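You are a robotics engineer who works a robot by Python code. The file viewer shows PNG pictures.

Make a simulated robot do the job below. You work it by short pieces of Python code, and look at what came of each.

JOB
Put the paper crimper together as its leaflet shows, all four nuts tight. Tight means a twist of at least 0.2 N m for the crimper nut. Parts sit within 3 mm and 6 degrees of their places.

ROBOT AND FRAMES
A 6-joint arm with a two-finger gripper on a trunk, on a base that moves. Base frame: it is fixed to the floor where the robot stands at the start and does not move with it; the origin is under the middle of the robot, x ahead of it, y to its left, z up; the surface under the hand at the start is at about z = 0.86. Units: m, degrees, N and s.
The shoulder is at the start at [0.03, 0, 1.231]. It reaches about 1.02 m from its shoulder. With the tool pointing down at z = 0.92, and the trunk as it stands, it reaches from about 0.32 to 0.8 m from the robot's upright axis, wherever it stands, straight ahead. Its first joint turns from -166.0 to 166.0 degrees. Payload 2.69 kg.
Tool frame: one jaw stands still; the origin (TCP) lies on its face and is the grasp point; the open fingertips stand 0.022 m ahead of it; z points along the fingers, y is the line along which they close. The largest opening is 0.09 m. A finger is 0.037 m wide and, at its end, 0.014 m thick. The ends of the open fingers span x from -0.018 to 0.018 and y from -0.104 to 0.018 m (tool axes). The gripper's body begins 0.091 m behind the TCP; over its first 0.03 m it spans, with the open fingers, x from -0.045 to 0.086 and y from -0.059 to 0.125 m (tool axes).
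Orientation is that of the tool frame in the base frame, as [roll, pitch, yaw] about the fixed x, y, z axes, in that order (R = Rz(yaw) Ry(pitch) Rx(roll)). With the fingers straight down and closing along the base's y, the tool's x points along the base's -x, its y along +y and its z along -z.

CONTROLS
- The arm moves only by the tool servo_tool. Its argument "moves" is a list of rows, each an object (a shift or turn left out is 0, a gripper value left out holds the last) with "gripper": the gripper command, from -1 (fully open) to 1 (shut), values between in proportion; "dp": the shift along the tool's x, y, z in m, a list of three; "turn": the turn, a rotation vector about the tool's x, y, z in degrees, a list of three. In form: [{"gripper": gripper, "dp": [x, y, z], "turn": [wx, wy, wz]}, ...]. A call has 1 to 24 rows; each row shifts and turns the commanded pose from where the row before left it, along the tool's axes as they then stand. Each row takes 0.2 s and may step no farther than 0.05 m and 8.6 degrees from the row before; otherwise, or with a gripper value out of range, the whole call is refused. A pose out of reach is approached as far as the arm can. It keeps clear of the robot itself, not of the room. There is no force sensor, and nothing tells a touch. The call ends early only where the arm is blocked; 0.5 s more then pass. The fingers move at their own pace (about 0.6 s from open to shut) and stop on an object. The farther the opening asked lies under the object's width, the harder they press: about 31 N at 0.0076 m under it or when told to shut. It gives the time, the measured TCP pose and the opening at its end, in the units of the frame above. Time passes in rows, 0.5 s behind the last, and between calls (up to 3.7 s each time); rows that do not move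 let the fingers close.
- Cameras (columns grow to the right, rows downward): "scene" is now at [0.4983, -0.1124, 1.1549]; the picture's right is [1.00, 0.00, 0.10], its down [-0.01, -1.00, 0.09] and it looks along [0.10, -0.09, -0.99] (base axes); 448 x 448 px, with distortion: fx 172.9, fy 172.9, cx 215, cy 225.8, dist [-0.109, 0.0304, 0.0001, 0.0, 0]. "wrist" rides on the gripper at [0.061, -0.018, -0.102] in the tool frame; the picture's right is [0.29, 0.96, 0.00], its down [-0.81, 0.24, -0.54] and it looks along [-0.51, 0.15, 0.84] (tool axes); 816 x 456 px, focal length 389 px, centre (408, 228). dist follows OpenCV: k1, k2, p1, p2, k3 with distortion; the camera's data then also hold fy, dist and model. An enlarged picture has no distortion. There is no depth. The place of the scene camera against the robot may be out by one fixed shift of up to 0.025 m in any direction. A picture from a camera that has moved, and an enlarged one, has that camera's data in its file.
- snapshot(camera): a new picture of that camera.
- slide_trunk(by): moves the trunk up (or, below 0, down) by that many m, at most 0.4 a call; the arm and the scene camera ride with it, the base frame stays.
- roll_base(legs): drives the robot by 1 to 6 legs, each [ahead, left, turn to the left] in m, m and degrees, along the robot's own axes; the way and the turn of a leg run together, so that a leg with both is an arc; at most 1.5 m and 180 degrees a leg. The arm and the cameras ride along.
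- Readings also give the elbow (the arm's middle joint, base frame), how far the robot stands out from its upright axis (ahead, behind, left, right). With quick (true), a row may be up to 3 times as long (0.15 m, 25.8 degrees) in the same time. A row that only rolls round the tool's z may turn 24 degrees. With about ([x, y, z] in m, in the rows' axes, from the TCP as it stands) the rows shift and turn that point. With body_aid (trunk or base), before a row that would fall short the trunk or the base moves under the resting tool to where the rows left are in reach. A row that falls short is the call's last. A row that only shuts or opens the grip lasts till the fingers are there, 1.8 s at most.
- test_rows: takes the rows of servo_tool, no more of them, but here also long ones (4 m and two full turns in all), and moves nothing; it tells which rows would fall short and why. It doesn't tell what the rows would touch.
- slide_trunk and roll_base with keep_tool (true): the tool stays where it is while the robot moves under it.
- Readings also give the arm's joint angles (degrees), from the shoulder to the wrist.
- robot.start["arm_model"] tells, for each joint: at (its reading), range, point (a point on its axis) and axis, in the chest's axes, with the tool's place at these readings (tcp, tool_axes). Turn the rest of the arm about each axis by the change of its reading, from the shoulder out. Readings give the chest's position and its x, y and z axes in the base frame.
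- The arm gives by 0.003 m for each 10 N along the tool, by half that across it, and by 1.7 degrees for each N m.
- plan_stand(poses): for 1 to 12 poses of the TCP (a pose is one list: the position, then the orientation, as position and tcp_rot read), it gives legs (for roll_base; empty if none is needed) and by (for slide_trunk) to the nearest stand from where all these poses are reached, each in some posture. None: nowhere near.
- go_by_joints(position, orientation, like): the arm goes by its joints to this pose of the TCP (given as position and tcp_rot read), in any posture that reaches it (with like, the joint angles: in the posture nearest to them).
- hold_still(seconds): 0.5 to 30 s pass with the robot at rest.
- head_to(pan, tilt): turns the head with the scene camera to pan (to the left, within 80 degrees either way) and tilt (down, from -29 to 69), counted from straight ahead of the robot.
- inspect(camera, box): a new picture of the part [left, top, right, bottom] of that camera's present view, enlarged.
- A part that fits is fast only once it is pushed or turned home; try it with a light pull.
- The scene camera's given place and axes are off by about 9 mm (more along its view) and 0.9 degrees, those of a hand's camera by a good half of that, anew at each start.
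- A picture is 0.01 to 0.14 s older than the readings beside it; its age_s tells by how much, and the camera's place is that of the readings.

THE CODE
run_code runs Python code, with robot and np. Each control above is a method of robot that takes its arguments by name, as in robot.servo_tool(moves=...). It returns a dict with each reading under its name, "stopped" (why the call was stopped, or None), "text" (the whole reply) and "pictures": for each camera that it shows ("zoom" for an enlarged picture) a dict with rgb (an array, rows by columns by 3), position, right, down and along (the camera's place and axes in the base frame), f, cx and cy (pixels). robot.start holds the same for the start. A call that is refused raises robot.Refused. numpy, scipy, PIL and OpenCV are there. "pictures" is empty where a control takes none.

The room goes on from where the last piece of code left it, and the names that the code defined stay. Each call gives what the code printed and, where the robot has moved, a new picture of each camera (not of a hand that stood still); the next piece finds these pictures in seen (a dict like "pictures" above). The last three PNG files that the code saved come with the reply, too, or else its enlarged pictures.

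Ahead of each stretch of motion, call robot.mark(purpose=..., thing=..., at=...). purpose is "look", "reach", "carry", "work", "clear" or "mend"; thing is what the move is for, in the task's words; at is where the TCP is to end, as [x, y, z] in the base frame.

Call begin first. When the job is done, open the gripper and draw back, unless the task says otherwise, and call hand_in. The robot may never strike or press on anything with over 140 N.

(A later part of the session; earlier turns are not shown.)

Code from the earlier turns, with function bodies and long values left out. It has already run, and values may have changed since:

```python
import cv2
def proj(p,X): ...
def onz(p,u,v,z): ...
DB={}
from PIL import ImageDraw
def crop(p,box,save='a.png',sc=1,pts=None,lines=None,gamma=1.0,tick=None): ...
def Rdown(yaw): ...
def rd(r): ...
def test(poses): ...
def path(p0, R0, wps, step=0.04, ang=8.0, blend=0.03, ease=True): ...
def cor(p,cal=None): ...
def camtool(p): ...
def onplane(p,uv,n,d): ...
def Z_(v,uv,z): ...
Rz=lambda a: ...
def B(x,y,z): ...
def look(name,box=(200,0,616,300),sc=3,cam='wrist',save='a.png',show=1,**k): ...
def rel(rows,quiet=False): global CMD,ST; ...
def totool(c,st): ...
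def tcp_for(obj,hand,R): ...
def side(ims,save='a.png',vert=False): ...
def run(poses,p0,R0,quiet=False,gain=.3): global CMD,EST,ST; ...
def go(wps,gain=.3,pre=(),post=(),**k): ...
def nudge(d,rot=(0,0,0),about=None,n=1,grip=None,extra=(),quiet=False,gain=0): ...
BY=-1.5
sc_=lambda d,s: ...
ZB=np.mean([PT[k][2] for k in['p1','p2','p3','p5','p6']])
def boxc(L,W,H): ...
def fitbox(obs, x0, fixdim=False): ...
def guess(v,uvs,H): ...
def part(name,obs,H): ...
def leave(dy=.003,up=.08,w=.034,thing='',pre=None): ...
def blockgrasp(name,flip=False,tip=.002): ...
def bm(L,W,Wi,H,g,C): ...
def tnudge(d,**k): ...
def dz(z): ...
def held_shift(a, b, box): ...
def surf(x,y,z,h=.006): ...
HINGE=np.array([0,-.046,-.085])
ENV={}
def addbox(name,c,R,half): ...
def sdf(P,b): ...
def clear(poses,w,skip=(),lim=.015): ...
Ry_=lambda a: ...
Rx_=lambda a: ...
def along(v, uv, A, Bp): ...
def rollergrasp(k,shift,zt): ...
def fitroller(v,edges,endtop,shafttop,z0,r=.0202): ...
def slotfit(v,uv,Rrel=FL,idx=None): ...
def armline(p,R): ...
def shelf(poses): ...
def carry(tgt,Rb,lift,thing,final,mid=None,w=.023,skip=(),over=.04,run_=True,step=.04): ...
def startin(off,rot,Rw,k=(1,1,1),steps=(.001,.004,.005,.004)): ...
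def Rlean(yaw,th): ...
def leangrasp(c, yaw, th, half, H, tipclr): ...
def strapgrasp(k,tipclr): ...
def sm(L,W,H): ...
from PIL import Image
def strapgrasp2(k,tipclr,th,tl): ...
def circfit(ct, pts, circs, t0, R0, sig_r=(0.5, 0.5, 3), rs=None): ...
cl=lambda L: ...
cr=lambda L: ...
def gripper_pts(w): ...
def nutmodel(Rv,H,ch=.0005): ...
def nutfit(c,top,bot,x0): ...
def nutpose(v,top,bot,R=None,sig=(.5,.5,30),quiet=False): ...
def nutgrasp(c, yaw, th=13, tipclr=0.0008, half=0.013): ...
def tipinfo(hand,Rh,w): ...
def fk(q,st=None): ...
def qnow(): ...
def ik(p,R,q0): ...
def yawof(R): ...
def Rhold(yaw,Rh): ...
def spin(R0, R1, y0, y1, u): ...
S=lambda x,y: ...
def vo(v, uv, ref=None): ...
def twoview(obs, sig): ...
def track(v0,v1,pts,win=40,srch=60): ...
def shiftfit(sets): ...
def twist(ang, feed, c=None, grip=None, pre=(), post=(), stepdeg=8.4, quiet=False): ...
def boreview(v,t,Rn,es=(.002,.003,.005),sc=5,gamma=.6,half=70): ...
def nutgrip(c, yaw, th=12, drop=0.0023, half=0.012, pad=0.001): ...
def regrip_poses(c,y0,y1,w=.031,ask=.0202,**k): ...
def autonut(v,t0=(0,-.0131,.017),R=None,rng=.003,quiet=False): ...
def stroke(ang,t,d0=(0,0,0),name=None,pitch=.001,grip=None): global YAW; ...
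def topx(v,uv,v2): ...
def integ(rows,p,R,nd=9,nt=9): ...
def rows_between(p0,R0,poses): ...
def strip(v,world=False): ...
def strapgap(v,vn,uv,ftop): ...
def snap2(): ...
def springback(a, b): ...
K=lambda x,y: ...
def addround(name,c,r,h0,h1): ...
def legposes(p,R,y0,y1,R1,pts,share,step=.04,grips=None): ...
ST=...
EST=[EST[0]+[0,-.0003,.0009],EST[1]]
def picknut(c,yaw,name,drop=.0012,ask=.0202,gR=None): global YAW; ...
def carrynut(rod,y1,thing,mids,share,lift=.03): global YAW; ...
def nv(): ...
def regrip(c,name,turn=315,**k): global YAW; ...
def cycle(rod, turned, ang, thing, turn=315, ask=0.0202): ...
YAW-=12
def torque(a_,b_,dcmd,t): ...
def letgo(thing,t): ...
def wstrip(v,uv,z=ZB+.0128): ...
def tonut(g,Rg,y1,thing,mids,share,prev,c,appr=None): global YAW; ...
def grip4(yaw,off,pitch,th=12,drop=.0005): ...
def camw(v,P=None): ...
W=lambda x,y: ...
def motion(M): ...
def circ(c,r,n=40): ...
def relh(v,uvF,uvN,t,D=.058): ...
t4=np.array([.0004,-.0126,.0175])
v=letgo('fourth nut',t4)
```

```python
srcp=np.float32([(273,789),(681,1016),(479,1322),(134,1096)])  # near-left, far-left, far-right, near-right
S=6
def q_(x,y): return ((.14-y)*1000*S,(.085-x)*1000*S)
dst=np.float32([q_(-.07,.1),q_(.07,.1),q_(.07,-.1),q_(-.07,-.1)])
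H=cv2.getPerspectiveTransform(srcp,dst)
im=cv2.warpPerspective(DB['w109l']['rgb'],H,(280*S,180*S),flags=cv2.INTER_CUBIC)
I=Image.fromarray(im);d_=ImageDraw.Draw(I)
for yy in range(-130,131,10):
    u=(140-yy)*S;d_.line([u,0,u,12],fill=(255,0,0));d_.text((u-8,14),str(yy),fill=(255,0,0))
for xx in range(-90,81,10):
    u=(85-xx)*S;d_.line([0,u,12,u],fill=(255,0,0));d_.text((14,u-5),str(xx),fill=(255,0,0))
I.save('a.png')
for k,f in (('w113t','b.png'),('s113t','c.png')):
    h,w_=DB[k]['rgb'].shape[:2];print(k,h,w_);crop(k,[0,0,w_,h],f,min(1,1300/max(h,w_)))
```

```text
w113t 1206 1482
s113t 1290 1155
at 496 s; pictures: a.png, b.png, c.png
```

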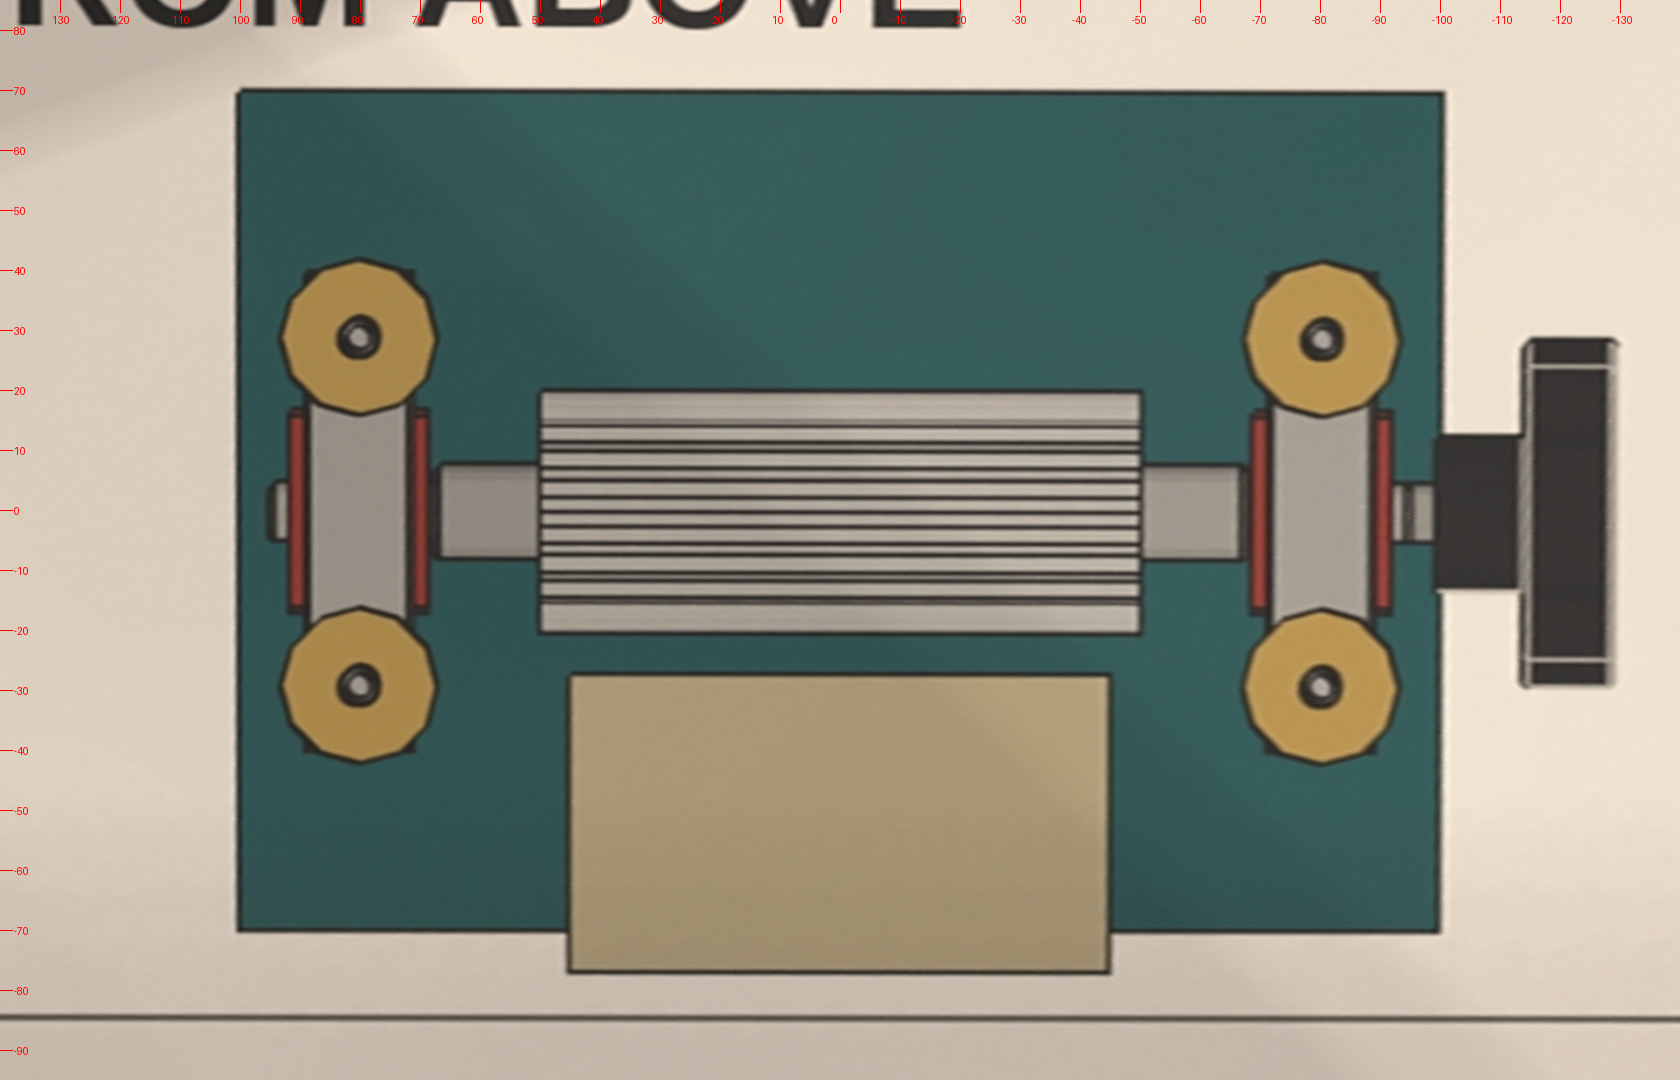

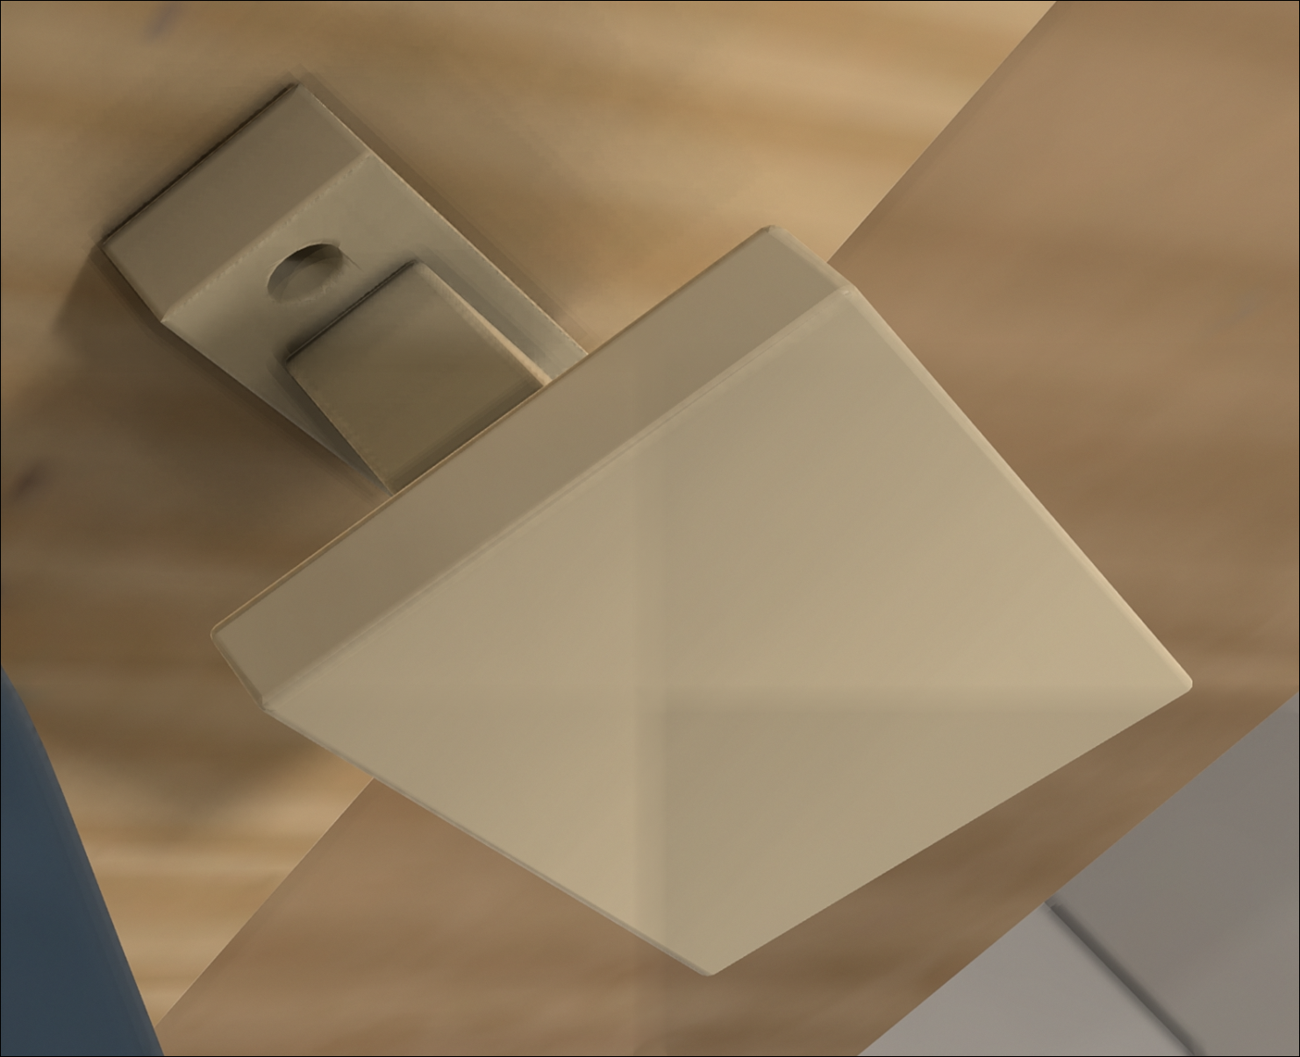

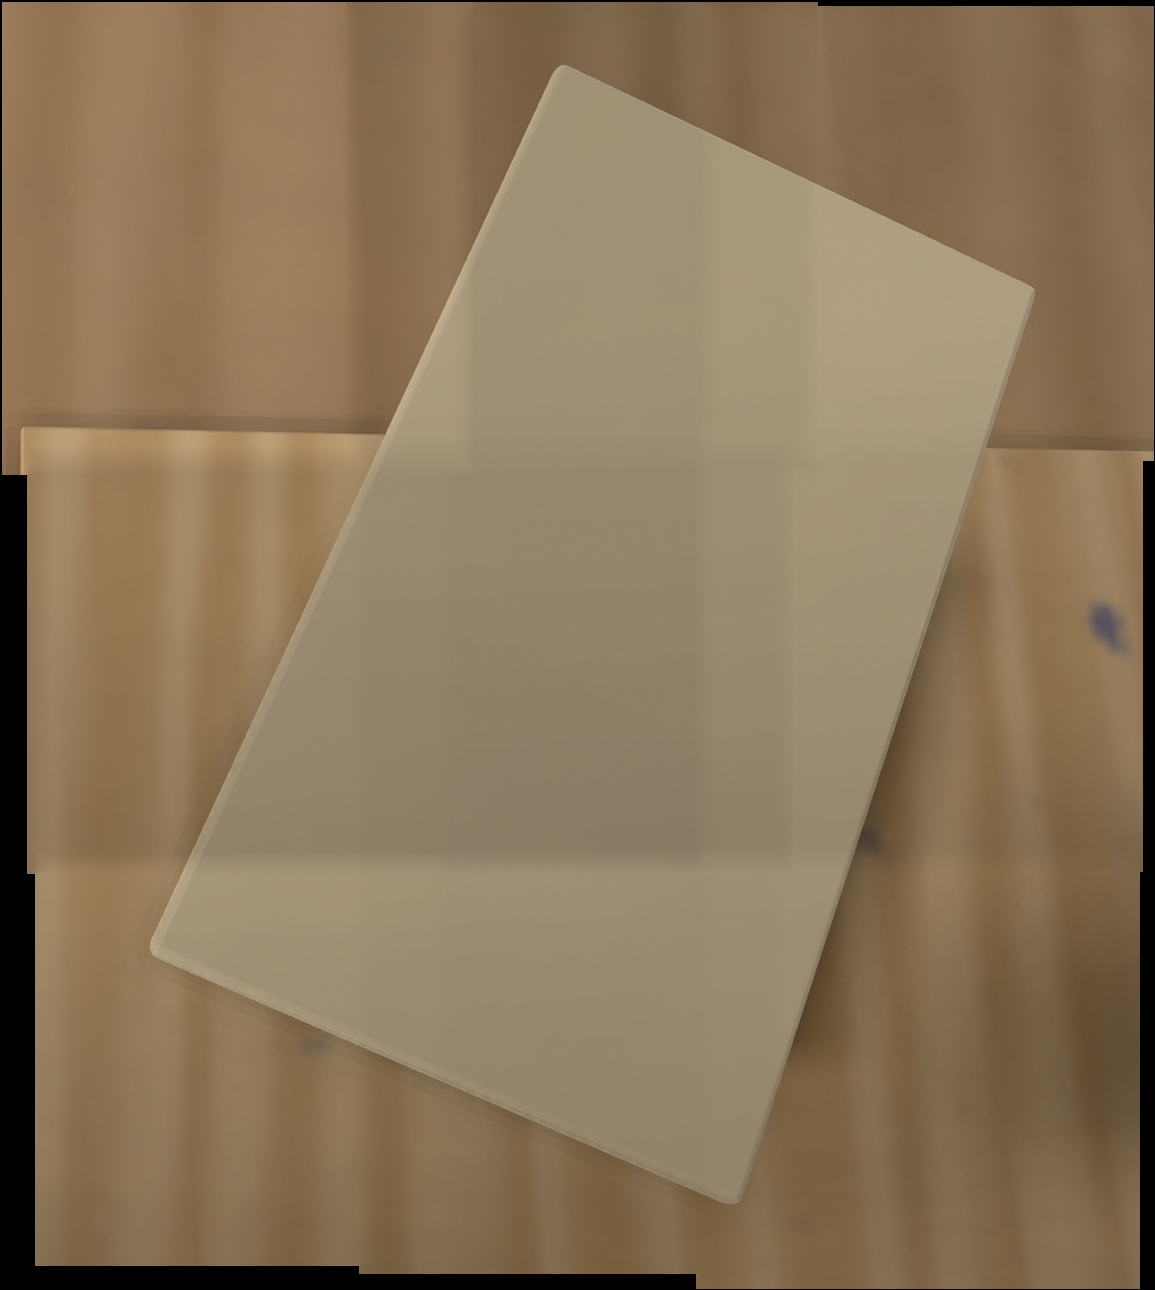

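```python
k_=1482/1300
cw_=cor('w113t');cs_=cor('s113t')
Wp=lambda x,y:np.array([x,y])*k_
obsW=dict(A=Wp(263,707),B=Wp(851,289),C=Wp(1194,684),D=Wp(709,976))
obsS=dict(A=(737,1207),B=(149,950),C=(561,63),D=(1036,289))
for nm in 'ABCD':
    print(nm,onz(cw_,*obsW[nm],.9254),onz(cs_,*obsS[nm],.9254))
Pw={k:onz(cw_,*u,.9254) for k,u in obsW.items()}
print([round(np.linalg.norm(Pw[i]-Pw[j])*1e3,1) for i,j in ('AB','BC','CD','DA')])
ctr=np.mean(list(Pw.values()),0);u_=(Pw['C']+Pw['D']-Pw['A']-Pw['B']);u_/=np.linalg.norm(u_);n_=np.array([u_[1],-u_[0],0]);print(ctr,np.degrees(np.arctan2(u_[1],u_[0])))
loc=lambda X:np.round([(X-ctr)@n_*1e3,(X-ctr)@u_*1e3,(X[2]-ZB)*1e3],1)
# end plane of slab
for nm,uv in (("A'",Wp(211,634)),("B'",Wp(771,226))): print(nm,loc(onplane(cw_,uv,u_,u_@Pw['A'])))
F=[onz(cw_,*Wp(*q),ZB) for q in ((102,243),(298,82))];print('foot bottom',[loc(f) for f in F])
Ft=[onplane(cw_,Wp(*q),u_,u_@F[0]) for q in ((163,321),(372,154))];print('foot top',[loc(f) for f in Ft]);zt=np.mean([f[2] for f in Ft])
print('hole',loc(onz(cw_,*Wp(305,273),zt)),[loc(onz(cw_,*Wp(*q),zt)) for q in ((268,291),(343,254),(296,250),(314,296))])
print('column',[loc(onz(cw_,*Wp(*q),zt)) for q in ((287,361),(416,260))])
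crop('w113t',[250,220,450,400],'a.png',5,gamma=.7)
best=[]
for k,p_ in DB.items():
    try:
        q=cor(k);P=np.array([.3252,-.2586,.883]);uv=proj(q,P)[0];d=(P-q['position'])@q['along'];h,w_=p_['rgb'].shape[:2]
        if d>0 and 10<uv[0]<w_-10 and 10<uv[1]<h-10: best.append((round(q['f']/d*.006,1),k,uv.round()))
    except Exception: pass
best.sort(key=lambda r:-r[0]);print(best[:25])
```

```text
A [0.5707 0.046  0.9254] [0.5706 0.0457 0.9254]
B [0.5277 0.0692 0.9254] [0.528  0.0693 0.9254]
C [0.5702 0.1472 0.9254] [0.5707 0.1469 0.9254]
D [0.6133 0.124  0.9254] [0.6135 0.1234 0.9254]
[np.float64(48.9), np.float64(88.9), np.float64(49.0), np.float64(88.9)]
[0.5705 0.0966 0.9254] 61.384688724226294
A' [ 24.5 -44.3  47.9]
B' [-24.3 -44.3  47.9]
foot bottom [array([ 14.9, -28.2,   0. ]), array([ -8.8, -28. ,   0. ])]
foot top [array([ 15. , -28.2,  11.4]), array([ -8.8, -28.2,  11.4])]
hole [  3.1 -20.4  11.4] [array([  6.6, -21.8,  11.4]), array([ -0.5, -19.1,  11.4]), array([  2. , -24. ,  11.4]), array([  4.2, -16.7,  11.4])]
column [array([ 10.7, -11.1,  11.4]), array([ -4.5, -11.3,  11.4])]
[(np.float64(59.4), 'w91r', array([921., 439.])), (np.float64(49.0), 'w25', array([1237.,  182.])), (np.float64(48.9), 'w121', array([1104.,   49.])), (np.float64(48.9), 'w125', array([1118.,   57.])), (np.float64(48.8), 'w123', array([1102.,   52.])), (np.float64(48.7), 'w119', array([1104.,   44.])), (np.float64(48.1), 'w117', array([1096.,   57.])), (np.float64(48.0), 'w116', array([1089.,   36.])), (np.float64(48.0), 'w116f', array([1063.,  471.])), (np.float64(47.4), 'w105', array([ 16., 521.])), (np.float64(47.3), 'w103', array([ 18., 535.])), (np.float64(47.2), 'w107', array([ 29., 512.])), (np.float64(47.0), 'w101', array([ 15., 524.])), (np.float64(46.4), 'w99', array([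 31., 502.])), (np.float64(45.4), 'w126', array([217., 589.])), (np.float64(45.3), 'w127', array([217., 589.])), (np.float64(43.9), 'w120', array([824., 465.])), (np.float64(43.7), 'w122', array([827., 470.])), (np.float64(43.6), 'w124', array([830., 476.])), (np.float64(43.5), 'w115', array([1026.,  333.])), (np.float64(43.4), 'w118', array([831., 480.])), (np.float64(43.3), 'w78', array([ 121., 1175.])), (np.float64(43.1), 'w50', array([170., 593.])), (np.float64(43.0), 'w77', array([ 134., 1167.])), (np.float64(42.6), 'w138', array([1121.,  465.]))]
at 496 s; pictures: a.png
```

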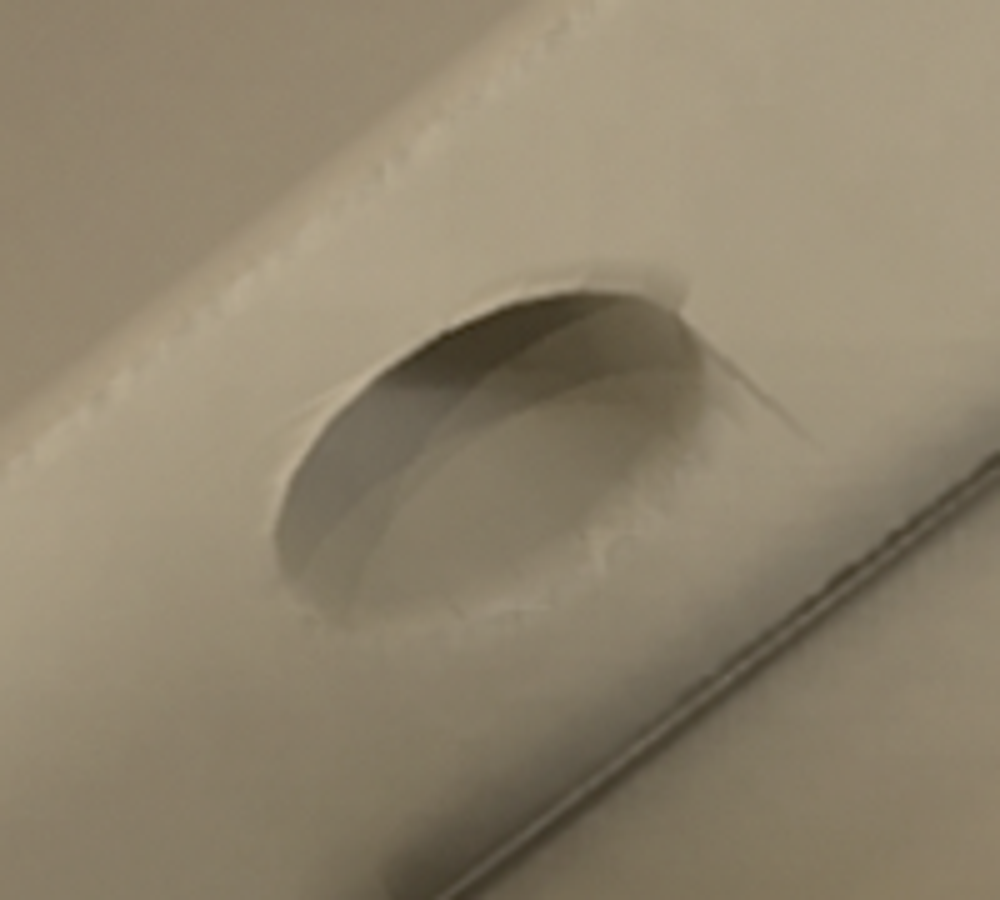

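```python
for Hh in (.0548,.054,.053,.052):
    zb_=.9254-Hh
    F=[onz(cw_,*Wp(*q),zb_) for q in ((102,243),(298,82))];Ft=[onplane(cw_,Wp(*q),u_,u_@F[0]) for q in ((163,321),(372,154))];zt=np.mean([f[2] for f in Ft])
    print(Hh,[loc(f)[:2] for f in F],round((zt-zb_)*1e3,1),'hole',loc(onz(cw_,250+490/5,220+455/5,zt))[:2],[loc(onz(cw_,*Wp(*q),zt))[:2] for q in ((287,361),(416,260))])
ims=[]
for k in ('w91r','w126','w138','w120','w115'):
    q=cor(k)
    for P in ([.3246,-.2809,.883],[.3259,-.2364,.883]):
        uv=proj(q,P)[0];h,w_=DB[k]['rgb'].shape[:2]
        if 50<uv[0]<w_-20 and 50<uv[1]<h-20:
            print(k,P,[int(uv[0]-75),int(uv[1]-75)],'px/mm',q['f']/((np.array(P)-q['position'])@q['along'])/1e3,'elev',np.degrees(np.arcsin((q['position']-P)[2]/np.linalg.norm(q['position']-P))));ims.append(crop(k,[uv[0]-75,uv[1]-75,uv[0]+75,uv[1]+75],None,2.5,gamma=.8))
side(ims[:4],'a.png')
if len(ims)>4: side(ims[4:8],'b.png')
```

```text
0.0548 [array([ 14.9, -28.2]), array([ -8.8, -28.1])] 11.4 hole [  3.1 -20.4] [array([ 10.7, -11.1]), array([ -4.5, -11.3])]
0.054 [array([ 14.7, -29.2]), array([ -8.8, -29.1])] 11.3 hole [  3.  -21.5] [array([ 10.6, -12.2]), array([ -4.6, -12.4])]
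0.053 [array([ 14.5, -30.5]), array([ -8.8, -30.4])] 11.2 hole [  2.9 -22.8] [array([ 10.4, -13.6]), array([ -4.6, -13.8])]
0.052 [array([ 14.3, -31.7]), array([ -8.8, -31.6])] 11.1 hole [  2.8 -24.1] [array([ 10.2, -15. ]), array([ -4.7, -15.2])]
w91r [0.3246, -0.2809, 0.883] [728, 197] px/mm 10.420757998941873 elev 62.23301571153975
w91r [0.3259, -0.2364, 0.883] [950, 513] px/mm 9.423180893990724 elev 54.531039780991414
w126 [0.3246, -0.2809, 0.883] [147, 650] px/mm 7.21773427083545 elev 54.21248736386601
w126 [0.3259, -0.2364, 0.883] [135, 363] px/mm 7.960538728851051 elev 62.32579547914795
w138 [0.3259, -0.2364, 0.883] [894, 423] px/mm 7.146600477357658 elev 55.07242578861144
w120 [0.3246, -0.2809, 0.883] [870, 458] px/mm 7.037225836605194 elev 54.81257732756109
w120 [0.3259, -0.2364, 0.883] [618, 315] px/mm 7.6133350584903186 elev 61.751005827549584
w115 [0.3259, -0.2364, 0.883] [794, 292] px/mm 7.296286278222763 elev 68.0522653694176
at 496 s; pictures: a.png, b.png
```

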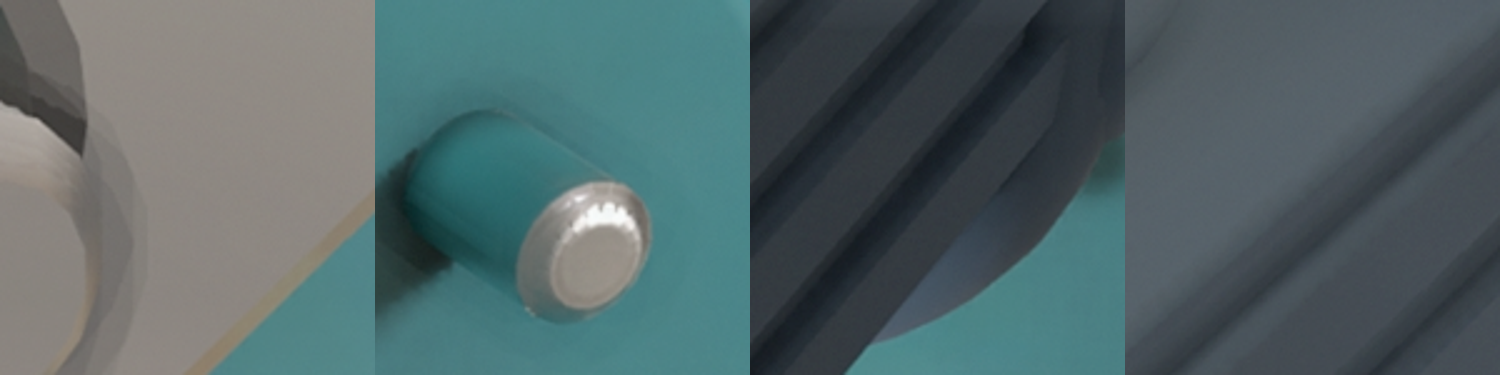

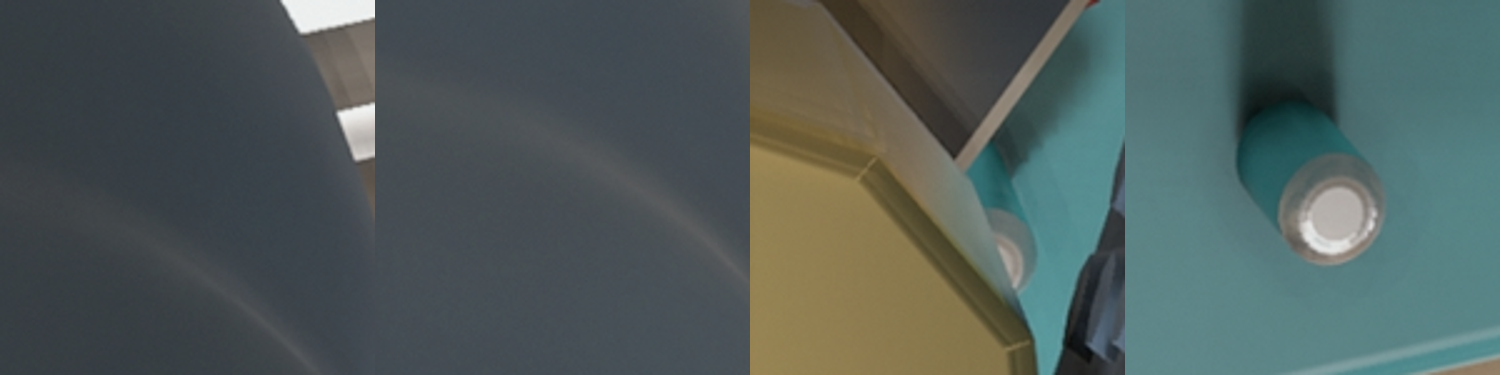

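```python
m=look('w144j',box=(0,70,500,400),sc=3,save=None);ct=camtool(m);print(m['rgb'].shape,HINGE,ST['opening'])
lines=[]
for y in np.arange(-.07,.031,.01): lines.append(proj(ct,np.array([[.0185,y,z] for z in np.arange(-.06,.031,.005)])))
for z in np.arange(-.06,.031,.01): lines.append(proj(ct,np.array([[.0185,y,z] for y in np.arange(-.07,.031,.005)])))
crop('w144j',[0,0,m['rgb'].shape[1],m['rgb'].shape[0]],'a.png',1,lines=lines,pts=[proj(ct,[.0185,0,0])[0],proj(ct,[.0185,-.03,0])[0]],gamma=.6)
```

```text
(1089, 1509, 3) [ 0.    -0.046 -0.085] 0.0341
at 496 s; pictures: a.png
```

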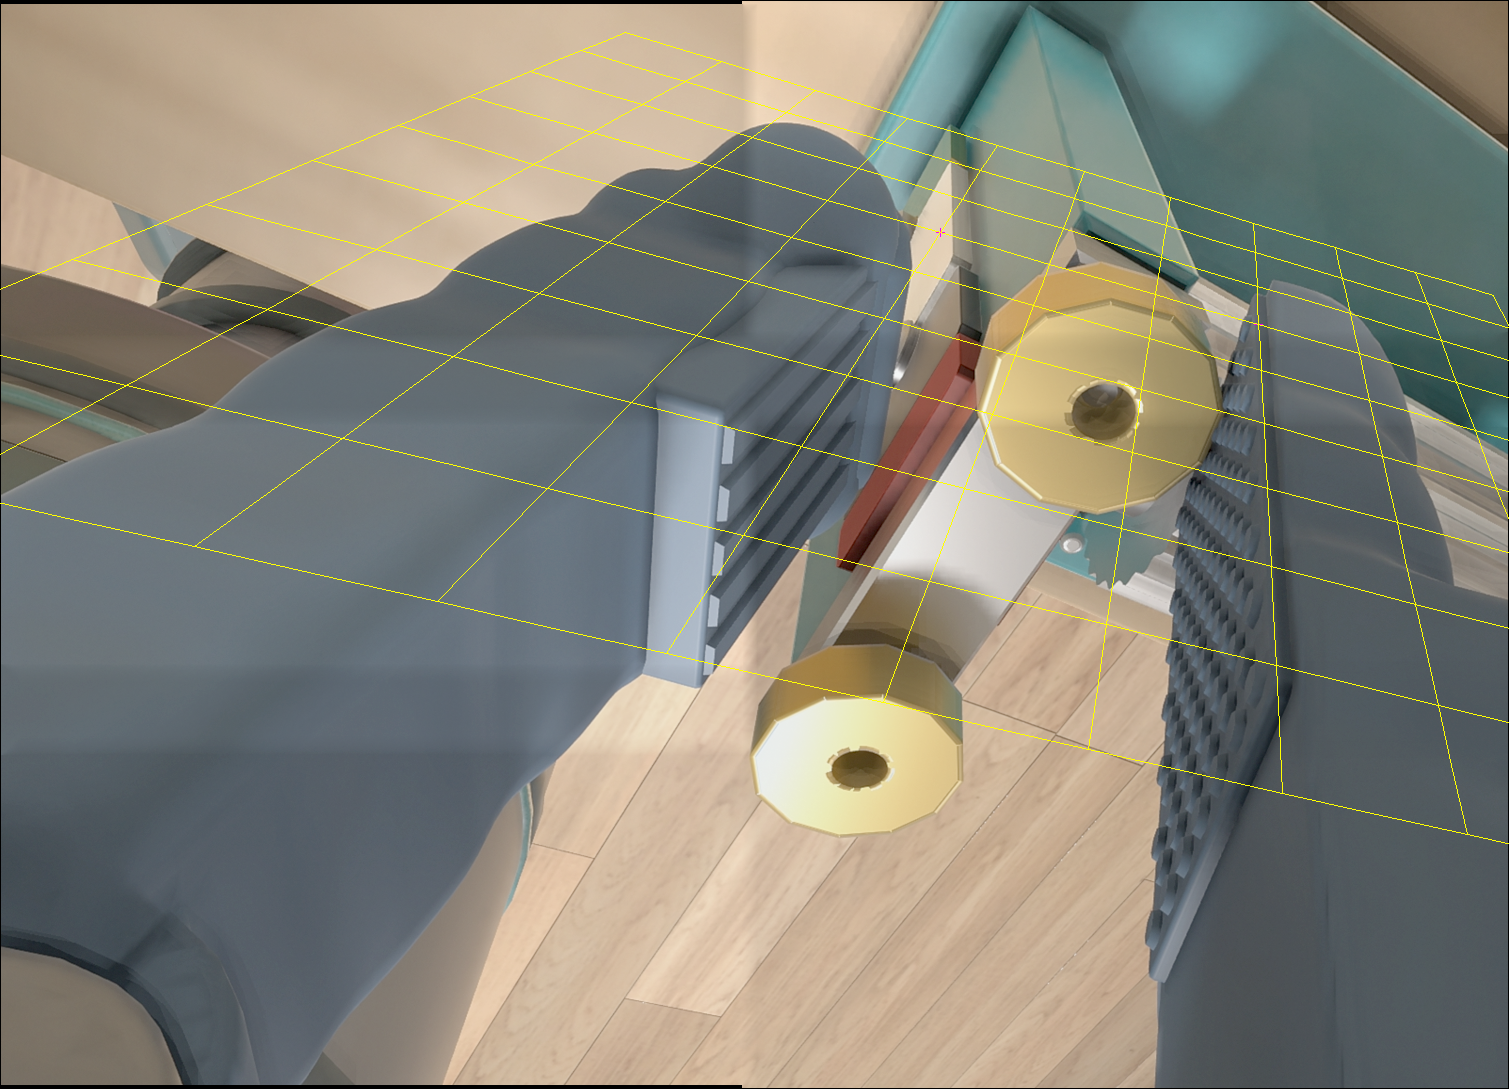

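```python
m=look('w144f',box=(340,120,620,456),sc=3,save=None);ct=camtool(m)
def boxlines(x,y,z):
    L=[]
    for xx in x:
        for yy in y: L.append([[xx,yy,zz] for zz in np.linspace(*z,8)])
    for zz in z:
        L.append([[x[0],y[0],zz],[x[1],y[0],zz],[x[1],y[1],zz],[x[0],y[1],zz],[x[0],y[0],zz]])
    return [np.array(l) for l in L]
L=boxlines((-.0185,.0185),(0,.018),(-.01,.0225))+boxlines((-.0185,.0185),(0,.018),(-.06,-.03))
crop('w144f',[0,0,m['rgb'].shape[1],m['rgb'].shape[0]],'a.png',1,lines=[proj(ct,l) for l in L],gamma=.6)
ms=look('s144f',box=(90,330,300,448),sc=6,cam='scene',save=None);pr_,Rr_=rd(ms['st']);q=cor('s144f');offv=cor('w144f')['position']-camw('w144f',(pr_,Rr_))['position']
cst=dict(q);cst.update(position=Rr_.T@(q['position']-offv-pr_),right=Rr_.T@q['right'],down=Rr_.T@q['down'],along=Rr_.T@q['along']);print(cst['position'],cst['along'],cst['right'])
crop('s144f',[0,0,ms['rgb'].shape[1],ms['rgb'].shape[0]],'b.png',1,lines=[proj(cst,l) for l in L],gamma=.6)
```

```text
[-0.0084  0.0911 -0.052 ] [-0.0765 -0.0984  0.9922] [-0.997  -0.0026 -0.0772]
at 496 s; pictures: a.png, b.png
```

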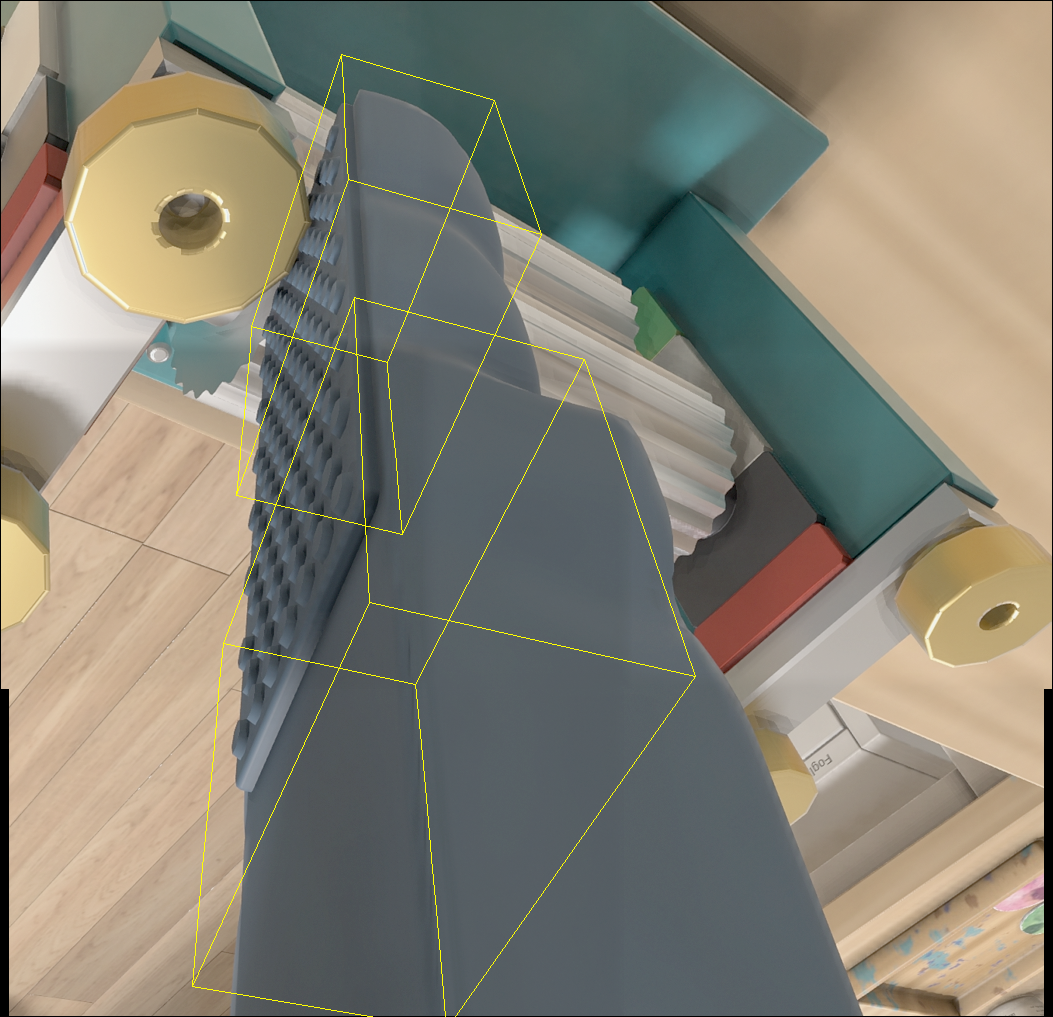

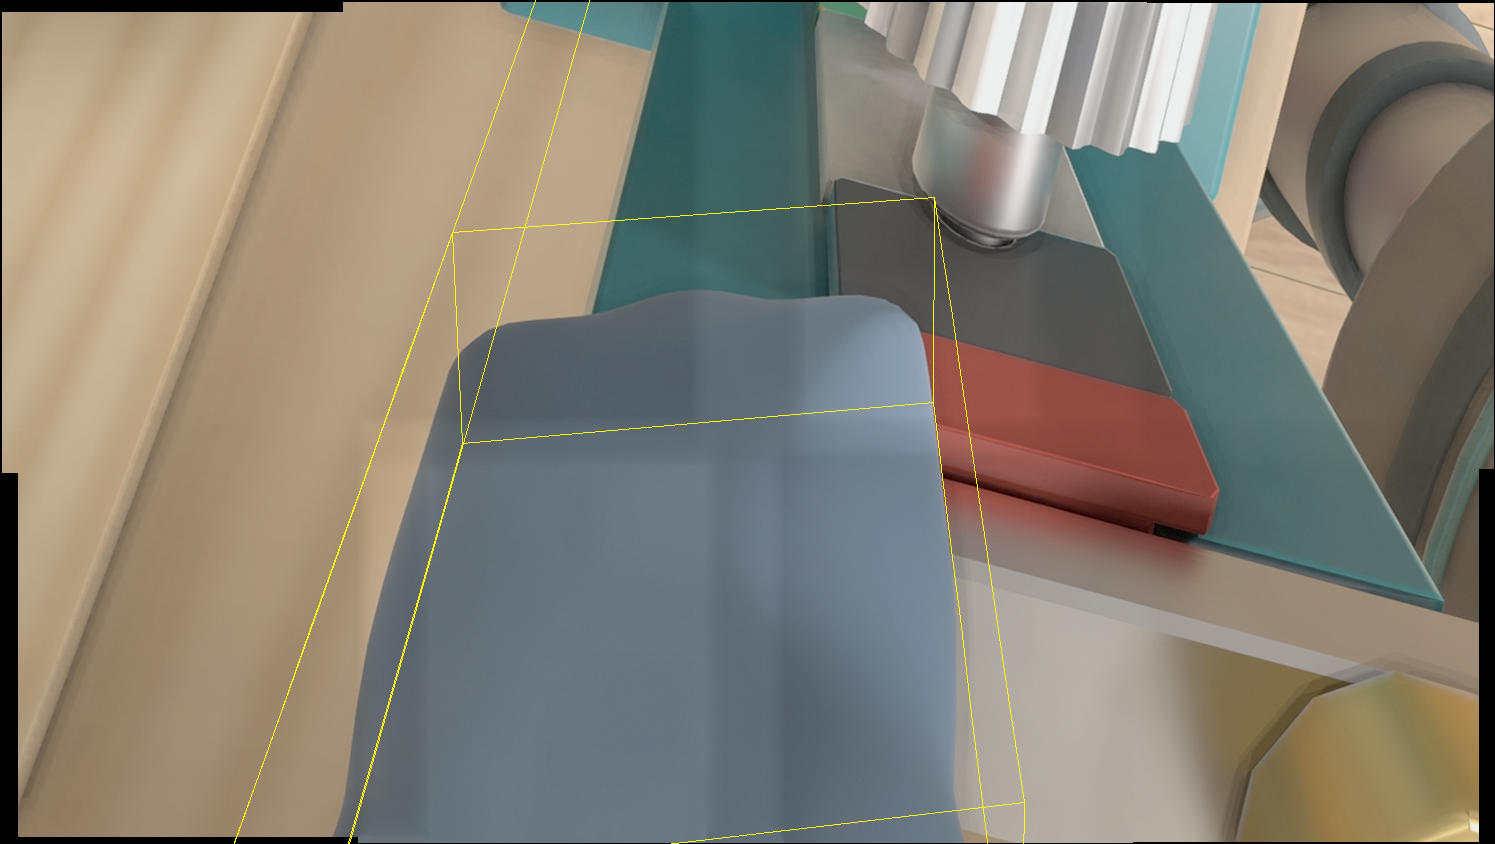

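```python
TH=.0534
SLT=np.array([[.028,.045,TH],[-.022,.045,TH],[-.022,-.045,TH],[.028,-.045,TH]])
TT=np.array([.5731,.0952,ZB]);RT=Rz(151.4)
GT=np.array([.028,.020,TH+.0025]);RG_=Rdown(-90)     # TCP and tool axes in the table's frame
def tabgrip(t,R): return t+R@GT,R@RG_
g,Rg=tabgrip(TT,RT);y1=61.4;print(g,np.round(Rg-Rdown(y1),3).max())
p,R=EST;hy=Rz(YAW)[:,1];e=p+hy*.001+[0,0,.024];app=g+Rg[:,1]*.005+[0,0,.03]
w=legposes(e,R,YAW,y1,Rg,[np.array([.44,-.135,1.047]),np.array([.49,-.03,1.04]),app+[-.005,-.015,.035],app],[.25,.6,.92,1],grips=[None,None,.064,None])
ps0=[(p+hy*.001+[0,0,.01],R),(e,R)];ps=ps0+path(e,R,w,blend=.03,step=.04,ang=8.4)
print(clear(ps[1:14],.034,skip=('bench',),lim=.02),'|',clear(ps[14:],.064,skip=('bench',),lim=.02),len(ps),shelf(ps));print(test(ps+[(g,Rg)]))
def tabplace(beta,h,dx=0):
    Rt=Rz(BY)@Ry_(-beta);return B(-.0556+dx,0,h),Rt
tp,Rp=tabplace(11,.004,.0007);gp,Rgp=tabgrip(tp,Rp);print(gp,Rgp[:,2],Rp[:,2])
print(clear([(gp,Rgp)],.05,skip=('feedtable',),lim=.03))
print(ENV['roll2'],ENV['roll1'])
```

```text
[0.5389 0.091  0.9265] 0.0
nutLFc-fixed 13.4@1; nutLFb-fixed 13.4@1; nutLFa-fixed 13.8@1; nutLFb-moving 17.4@0; nutLFc-moving 17.4@0; nutLFa-moving 18.8@0; rodLF-fixed 19.9@2 | feedtable-fixed 11.3@15 30 shelf 167@25
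refused the rows must be a list of 1 to 24 entries
[ 0.3438 -0.2391  0.9402] [ 0.1907 -0.005  -0.9816] [-0.1907  0.005   0.9816]
roll2-fixed -11.4@0; roll1-fixed -1.5@0; shaft2-fixed 3.6@0; shaft1-fixed 17.7@0; nutLNb-fixed 22.3@0; nutLNc-fixed 22.3@0; blackL-fixed 24.5@0; redL-fixed 24.5@0; whiteL-fixed 24.8@0; strapL-fixed 27.0@0; frameL-fixed 28.0@0; nutLNa-fixed 28.7@0; nutLNa-cam 29.1@0; nutLNb-cam 29.2@0; nutLNc-cam 29.2@0; nutLNa-body 29.5@0; nutLNb-body 29.5@0
(array([ 0.3813, -0.2601,  0.951 ]), array([[ 0.9997,  0.0262,  0.    ],
       [-0.0262,  0.9997, -0.    ],
       [-0.    ,  0.    ,  1.    ]]), array([0.02, 0.05, 0.02])) (array([ 0.3813, -0.2601,  0.911 ]), array([[ 0.9997,  0.0262,  0.    ],
       [-0.0262,  0.9997, -0.    ],
       [-0.    ,  0.    ,  1.    ]]), array([0.02, 0.05, 0.02]))
at 496 s; pictures: none, as the robot has not moved
```

```python
ts_=test(ps[1::2]+[(g,Rg)]);print(ts_)
mid=legposes(g,Rg,61.4,-91.5,Rgp,[g+[0,0,.1],gp+[0,0,.12],gp],[0,.9,1]);print(test(ps[1::3]+[(g,Rg)]+mid))
if ts_.startswith('every'):
    robot.mark(purpose='clear',thing='fourth nut',at=e.tolist())
    if run(ps0,p,R,gain=0,quiet=True):
        robot.mark(purpose='reach',thing='feed table',at=g.tolist())
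        go(w,blend=.03,step=.04,ang=8.4);YAW=y1
        v=nv();m=look(v,box=(100,0,816,456),sc=2,save=None);cwv=camw(v)
        crop(v,[0,0,m['rgb'].shape[1],m['rgb'].shape[0]],'a.png',1,pts=proj(cwv,SLT@RT.T+TT));print(v)
```

```text
every row is in reach
every row is in reach
t 503.6 p [0.5322 0.0927 0.9554] rot [179.4, -0.2, -118.5] open 0.064 J [-10.4, 30.7, 0.0, 109.9, 0.4, 39.7, -51.4]
  err mm [-2.4 -0.7 -1.1] deg [0.11 0.62 0.1 ]
w145
at 504 s; pictures: scene, wrist, a.png
```

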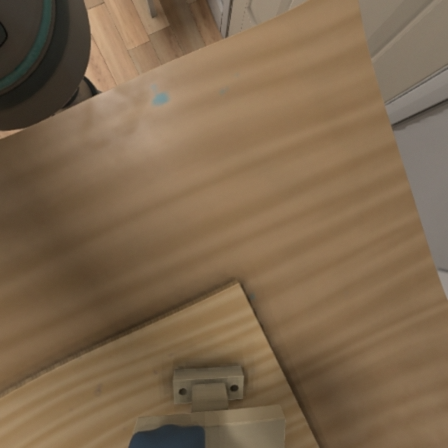

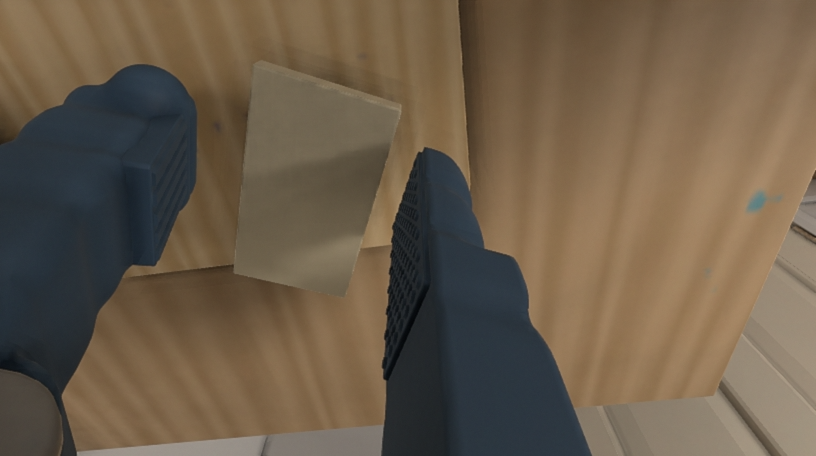

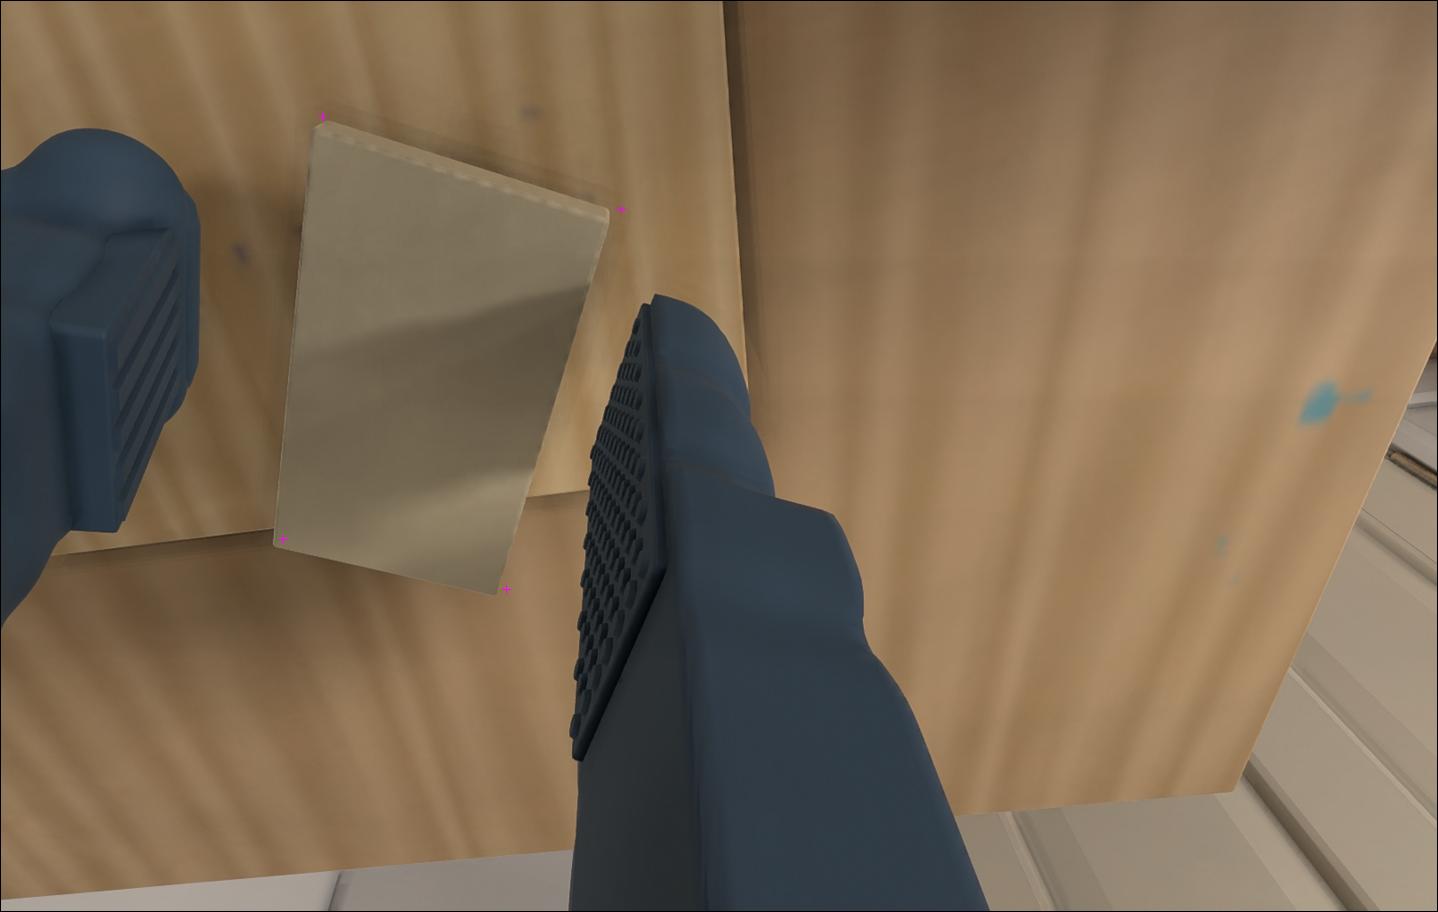

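```python
def scamtool(vs_,vw_):
    pr_,Rr_=rd(DB[vs_]['st']);q=cor(vs_);offv=cor(vw_)['position']-camw(vw_,(pr_,Rr_))['position']
    c=dict(q);c.update(position=Rr_.T@(q['position']-offv-pr_),right=Rr_.T@q['right'],down=Rr_.T@q['down'],along=Rr_.T@q['along']);return c
mw=look('w145t',box=(215,40,425,315),sc=4,save='a.png',gamma=.7);ms=look('s145t',box=(110,350,300,448),sc=6,cam='scene',save='b.png',gamma=.7)
cs=scamtool('s145t','w145t');print(cs['position'],cs['along'],cs['right'],mw['rgb'].shape,ms['rgb'].shape)
```

```text
[-0.0179  0.1183 -0.0481] [-0.0792 -0.1011  0.9917] [-0.9968 -0.0018 -0.0798] (1124, 1119, 3) (793, 1302, 3)
at 504 s; pictures: a.png, b.png
```

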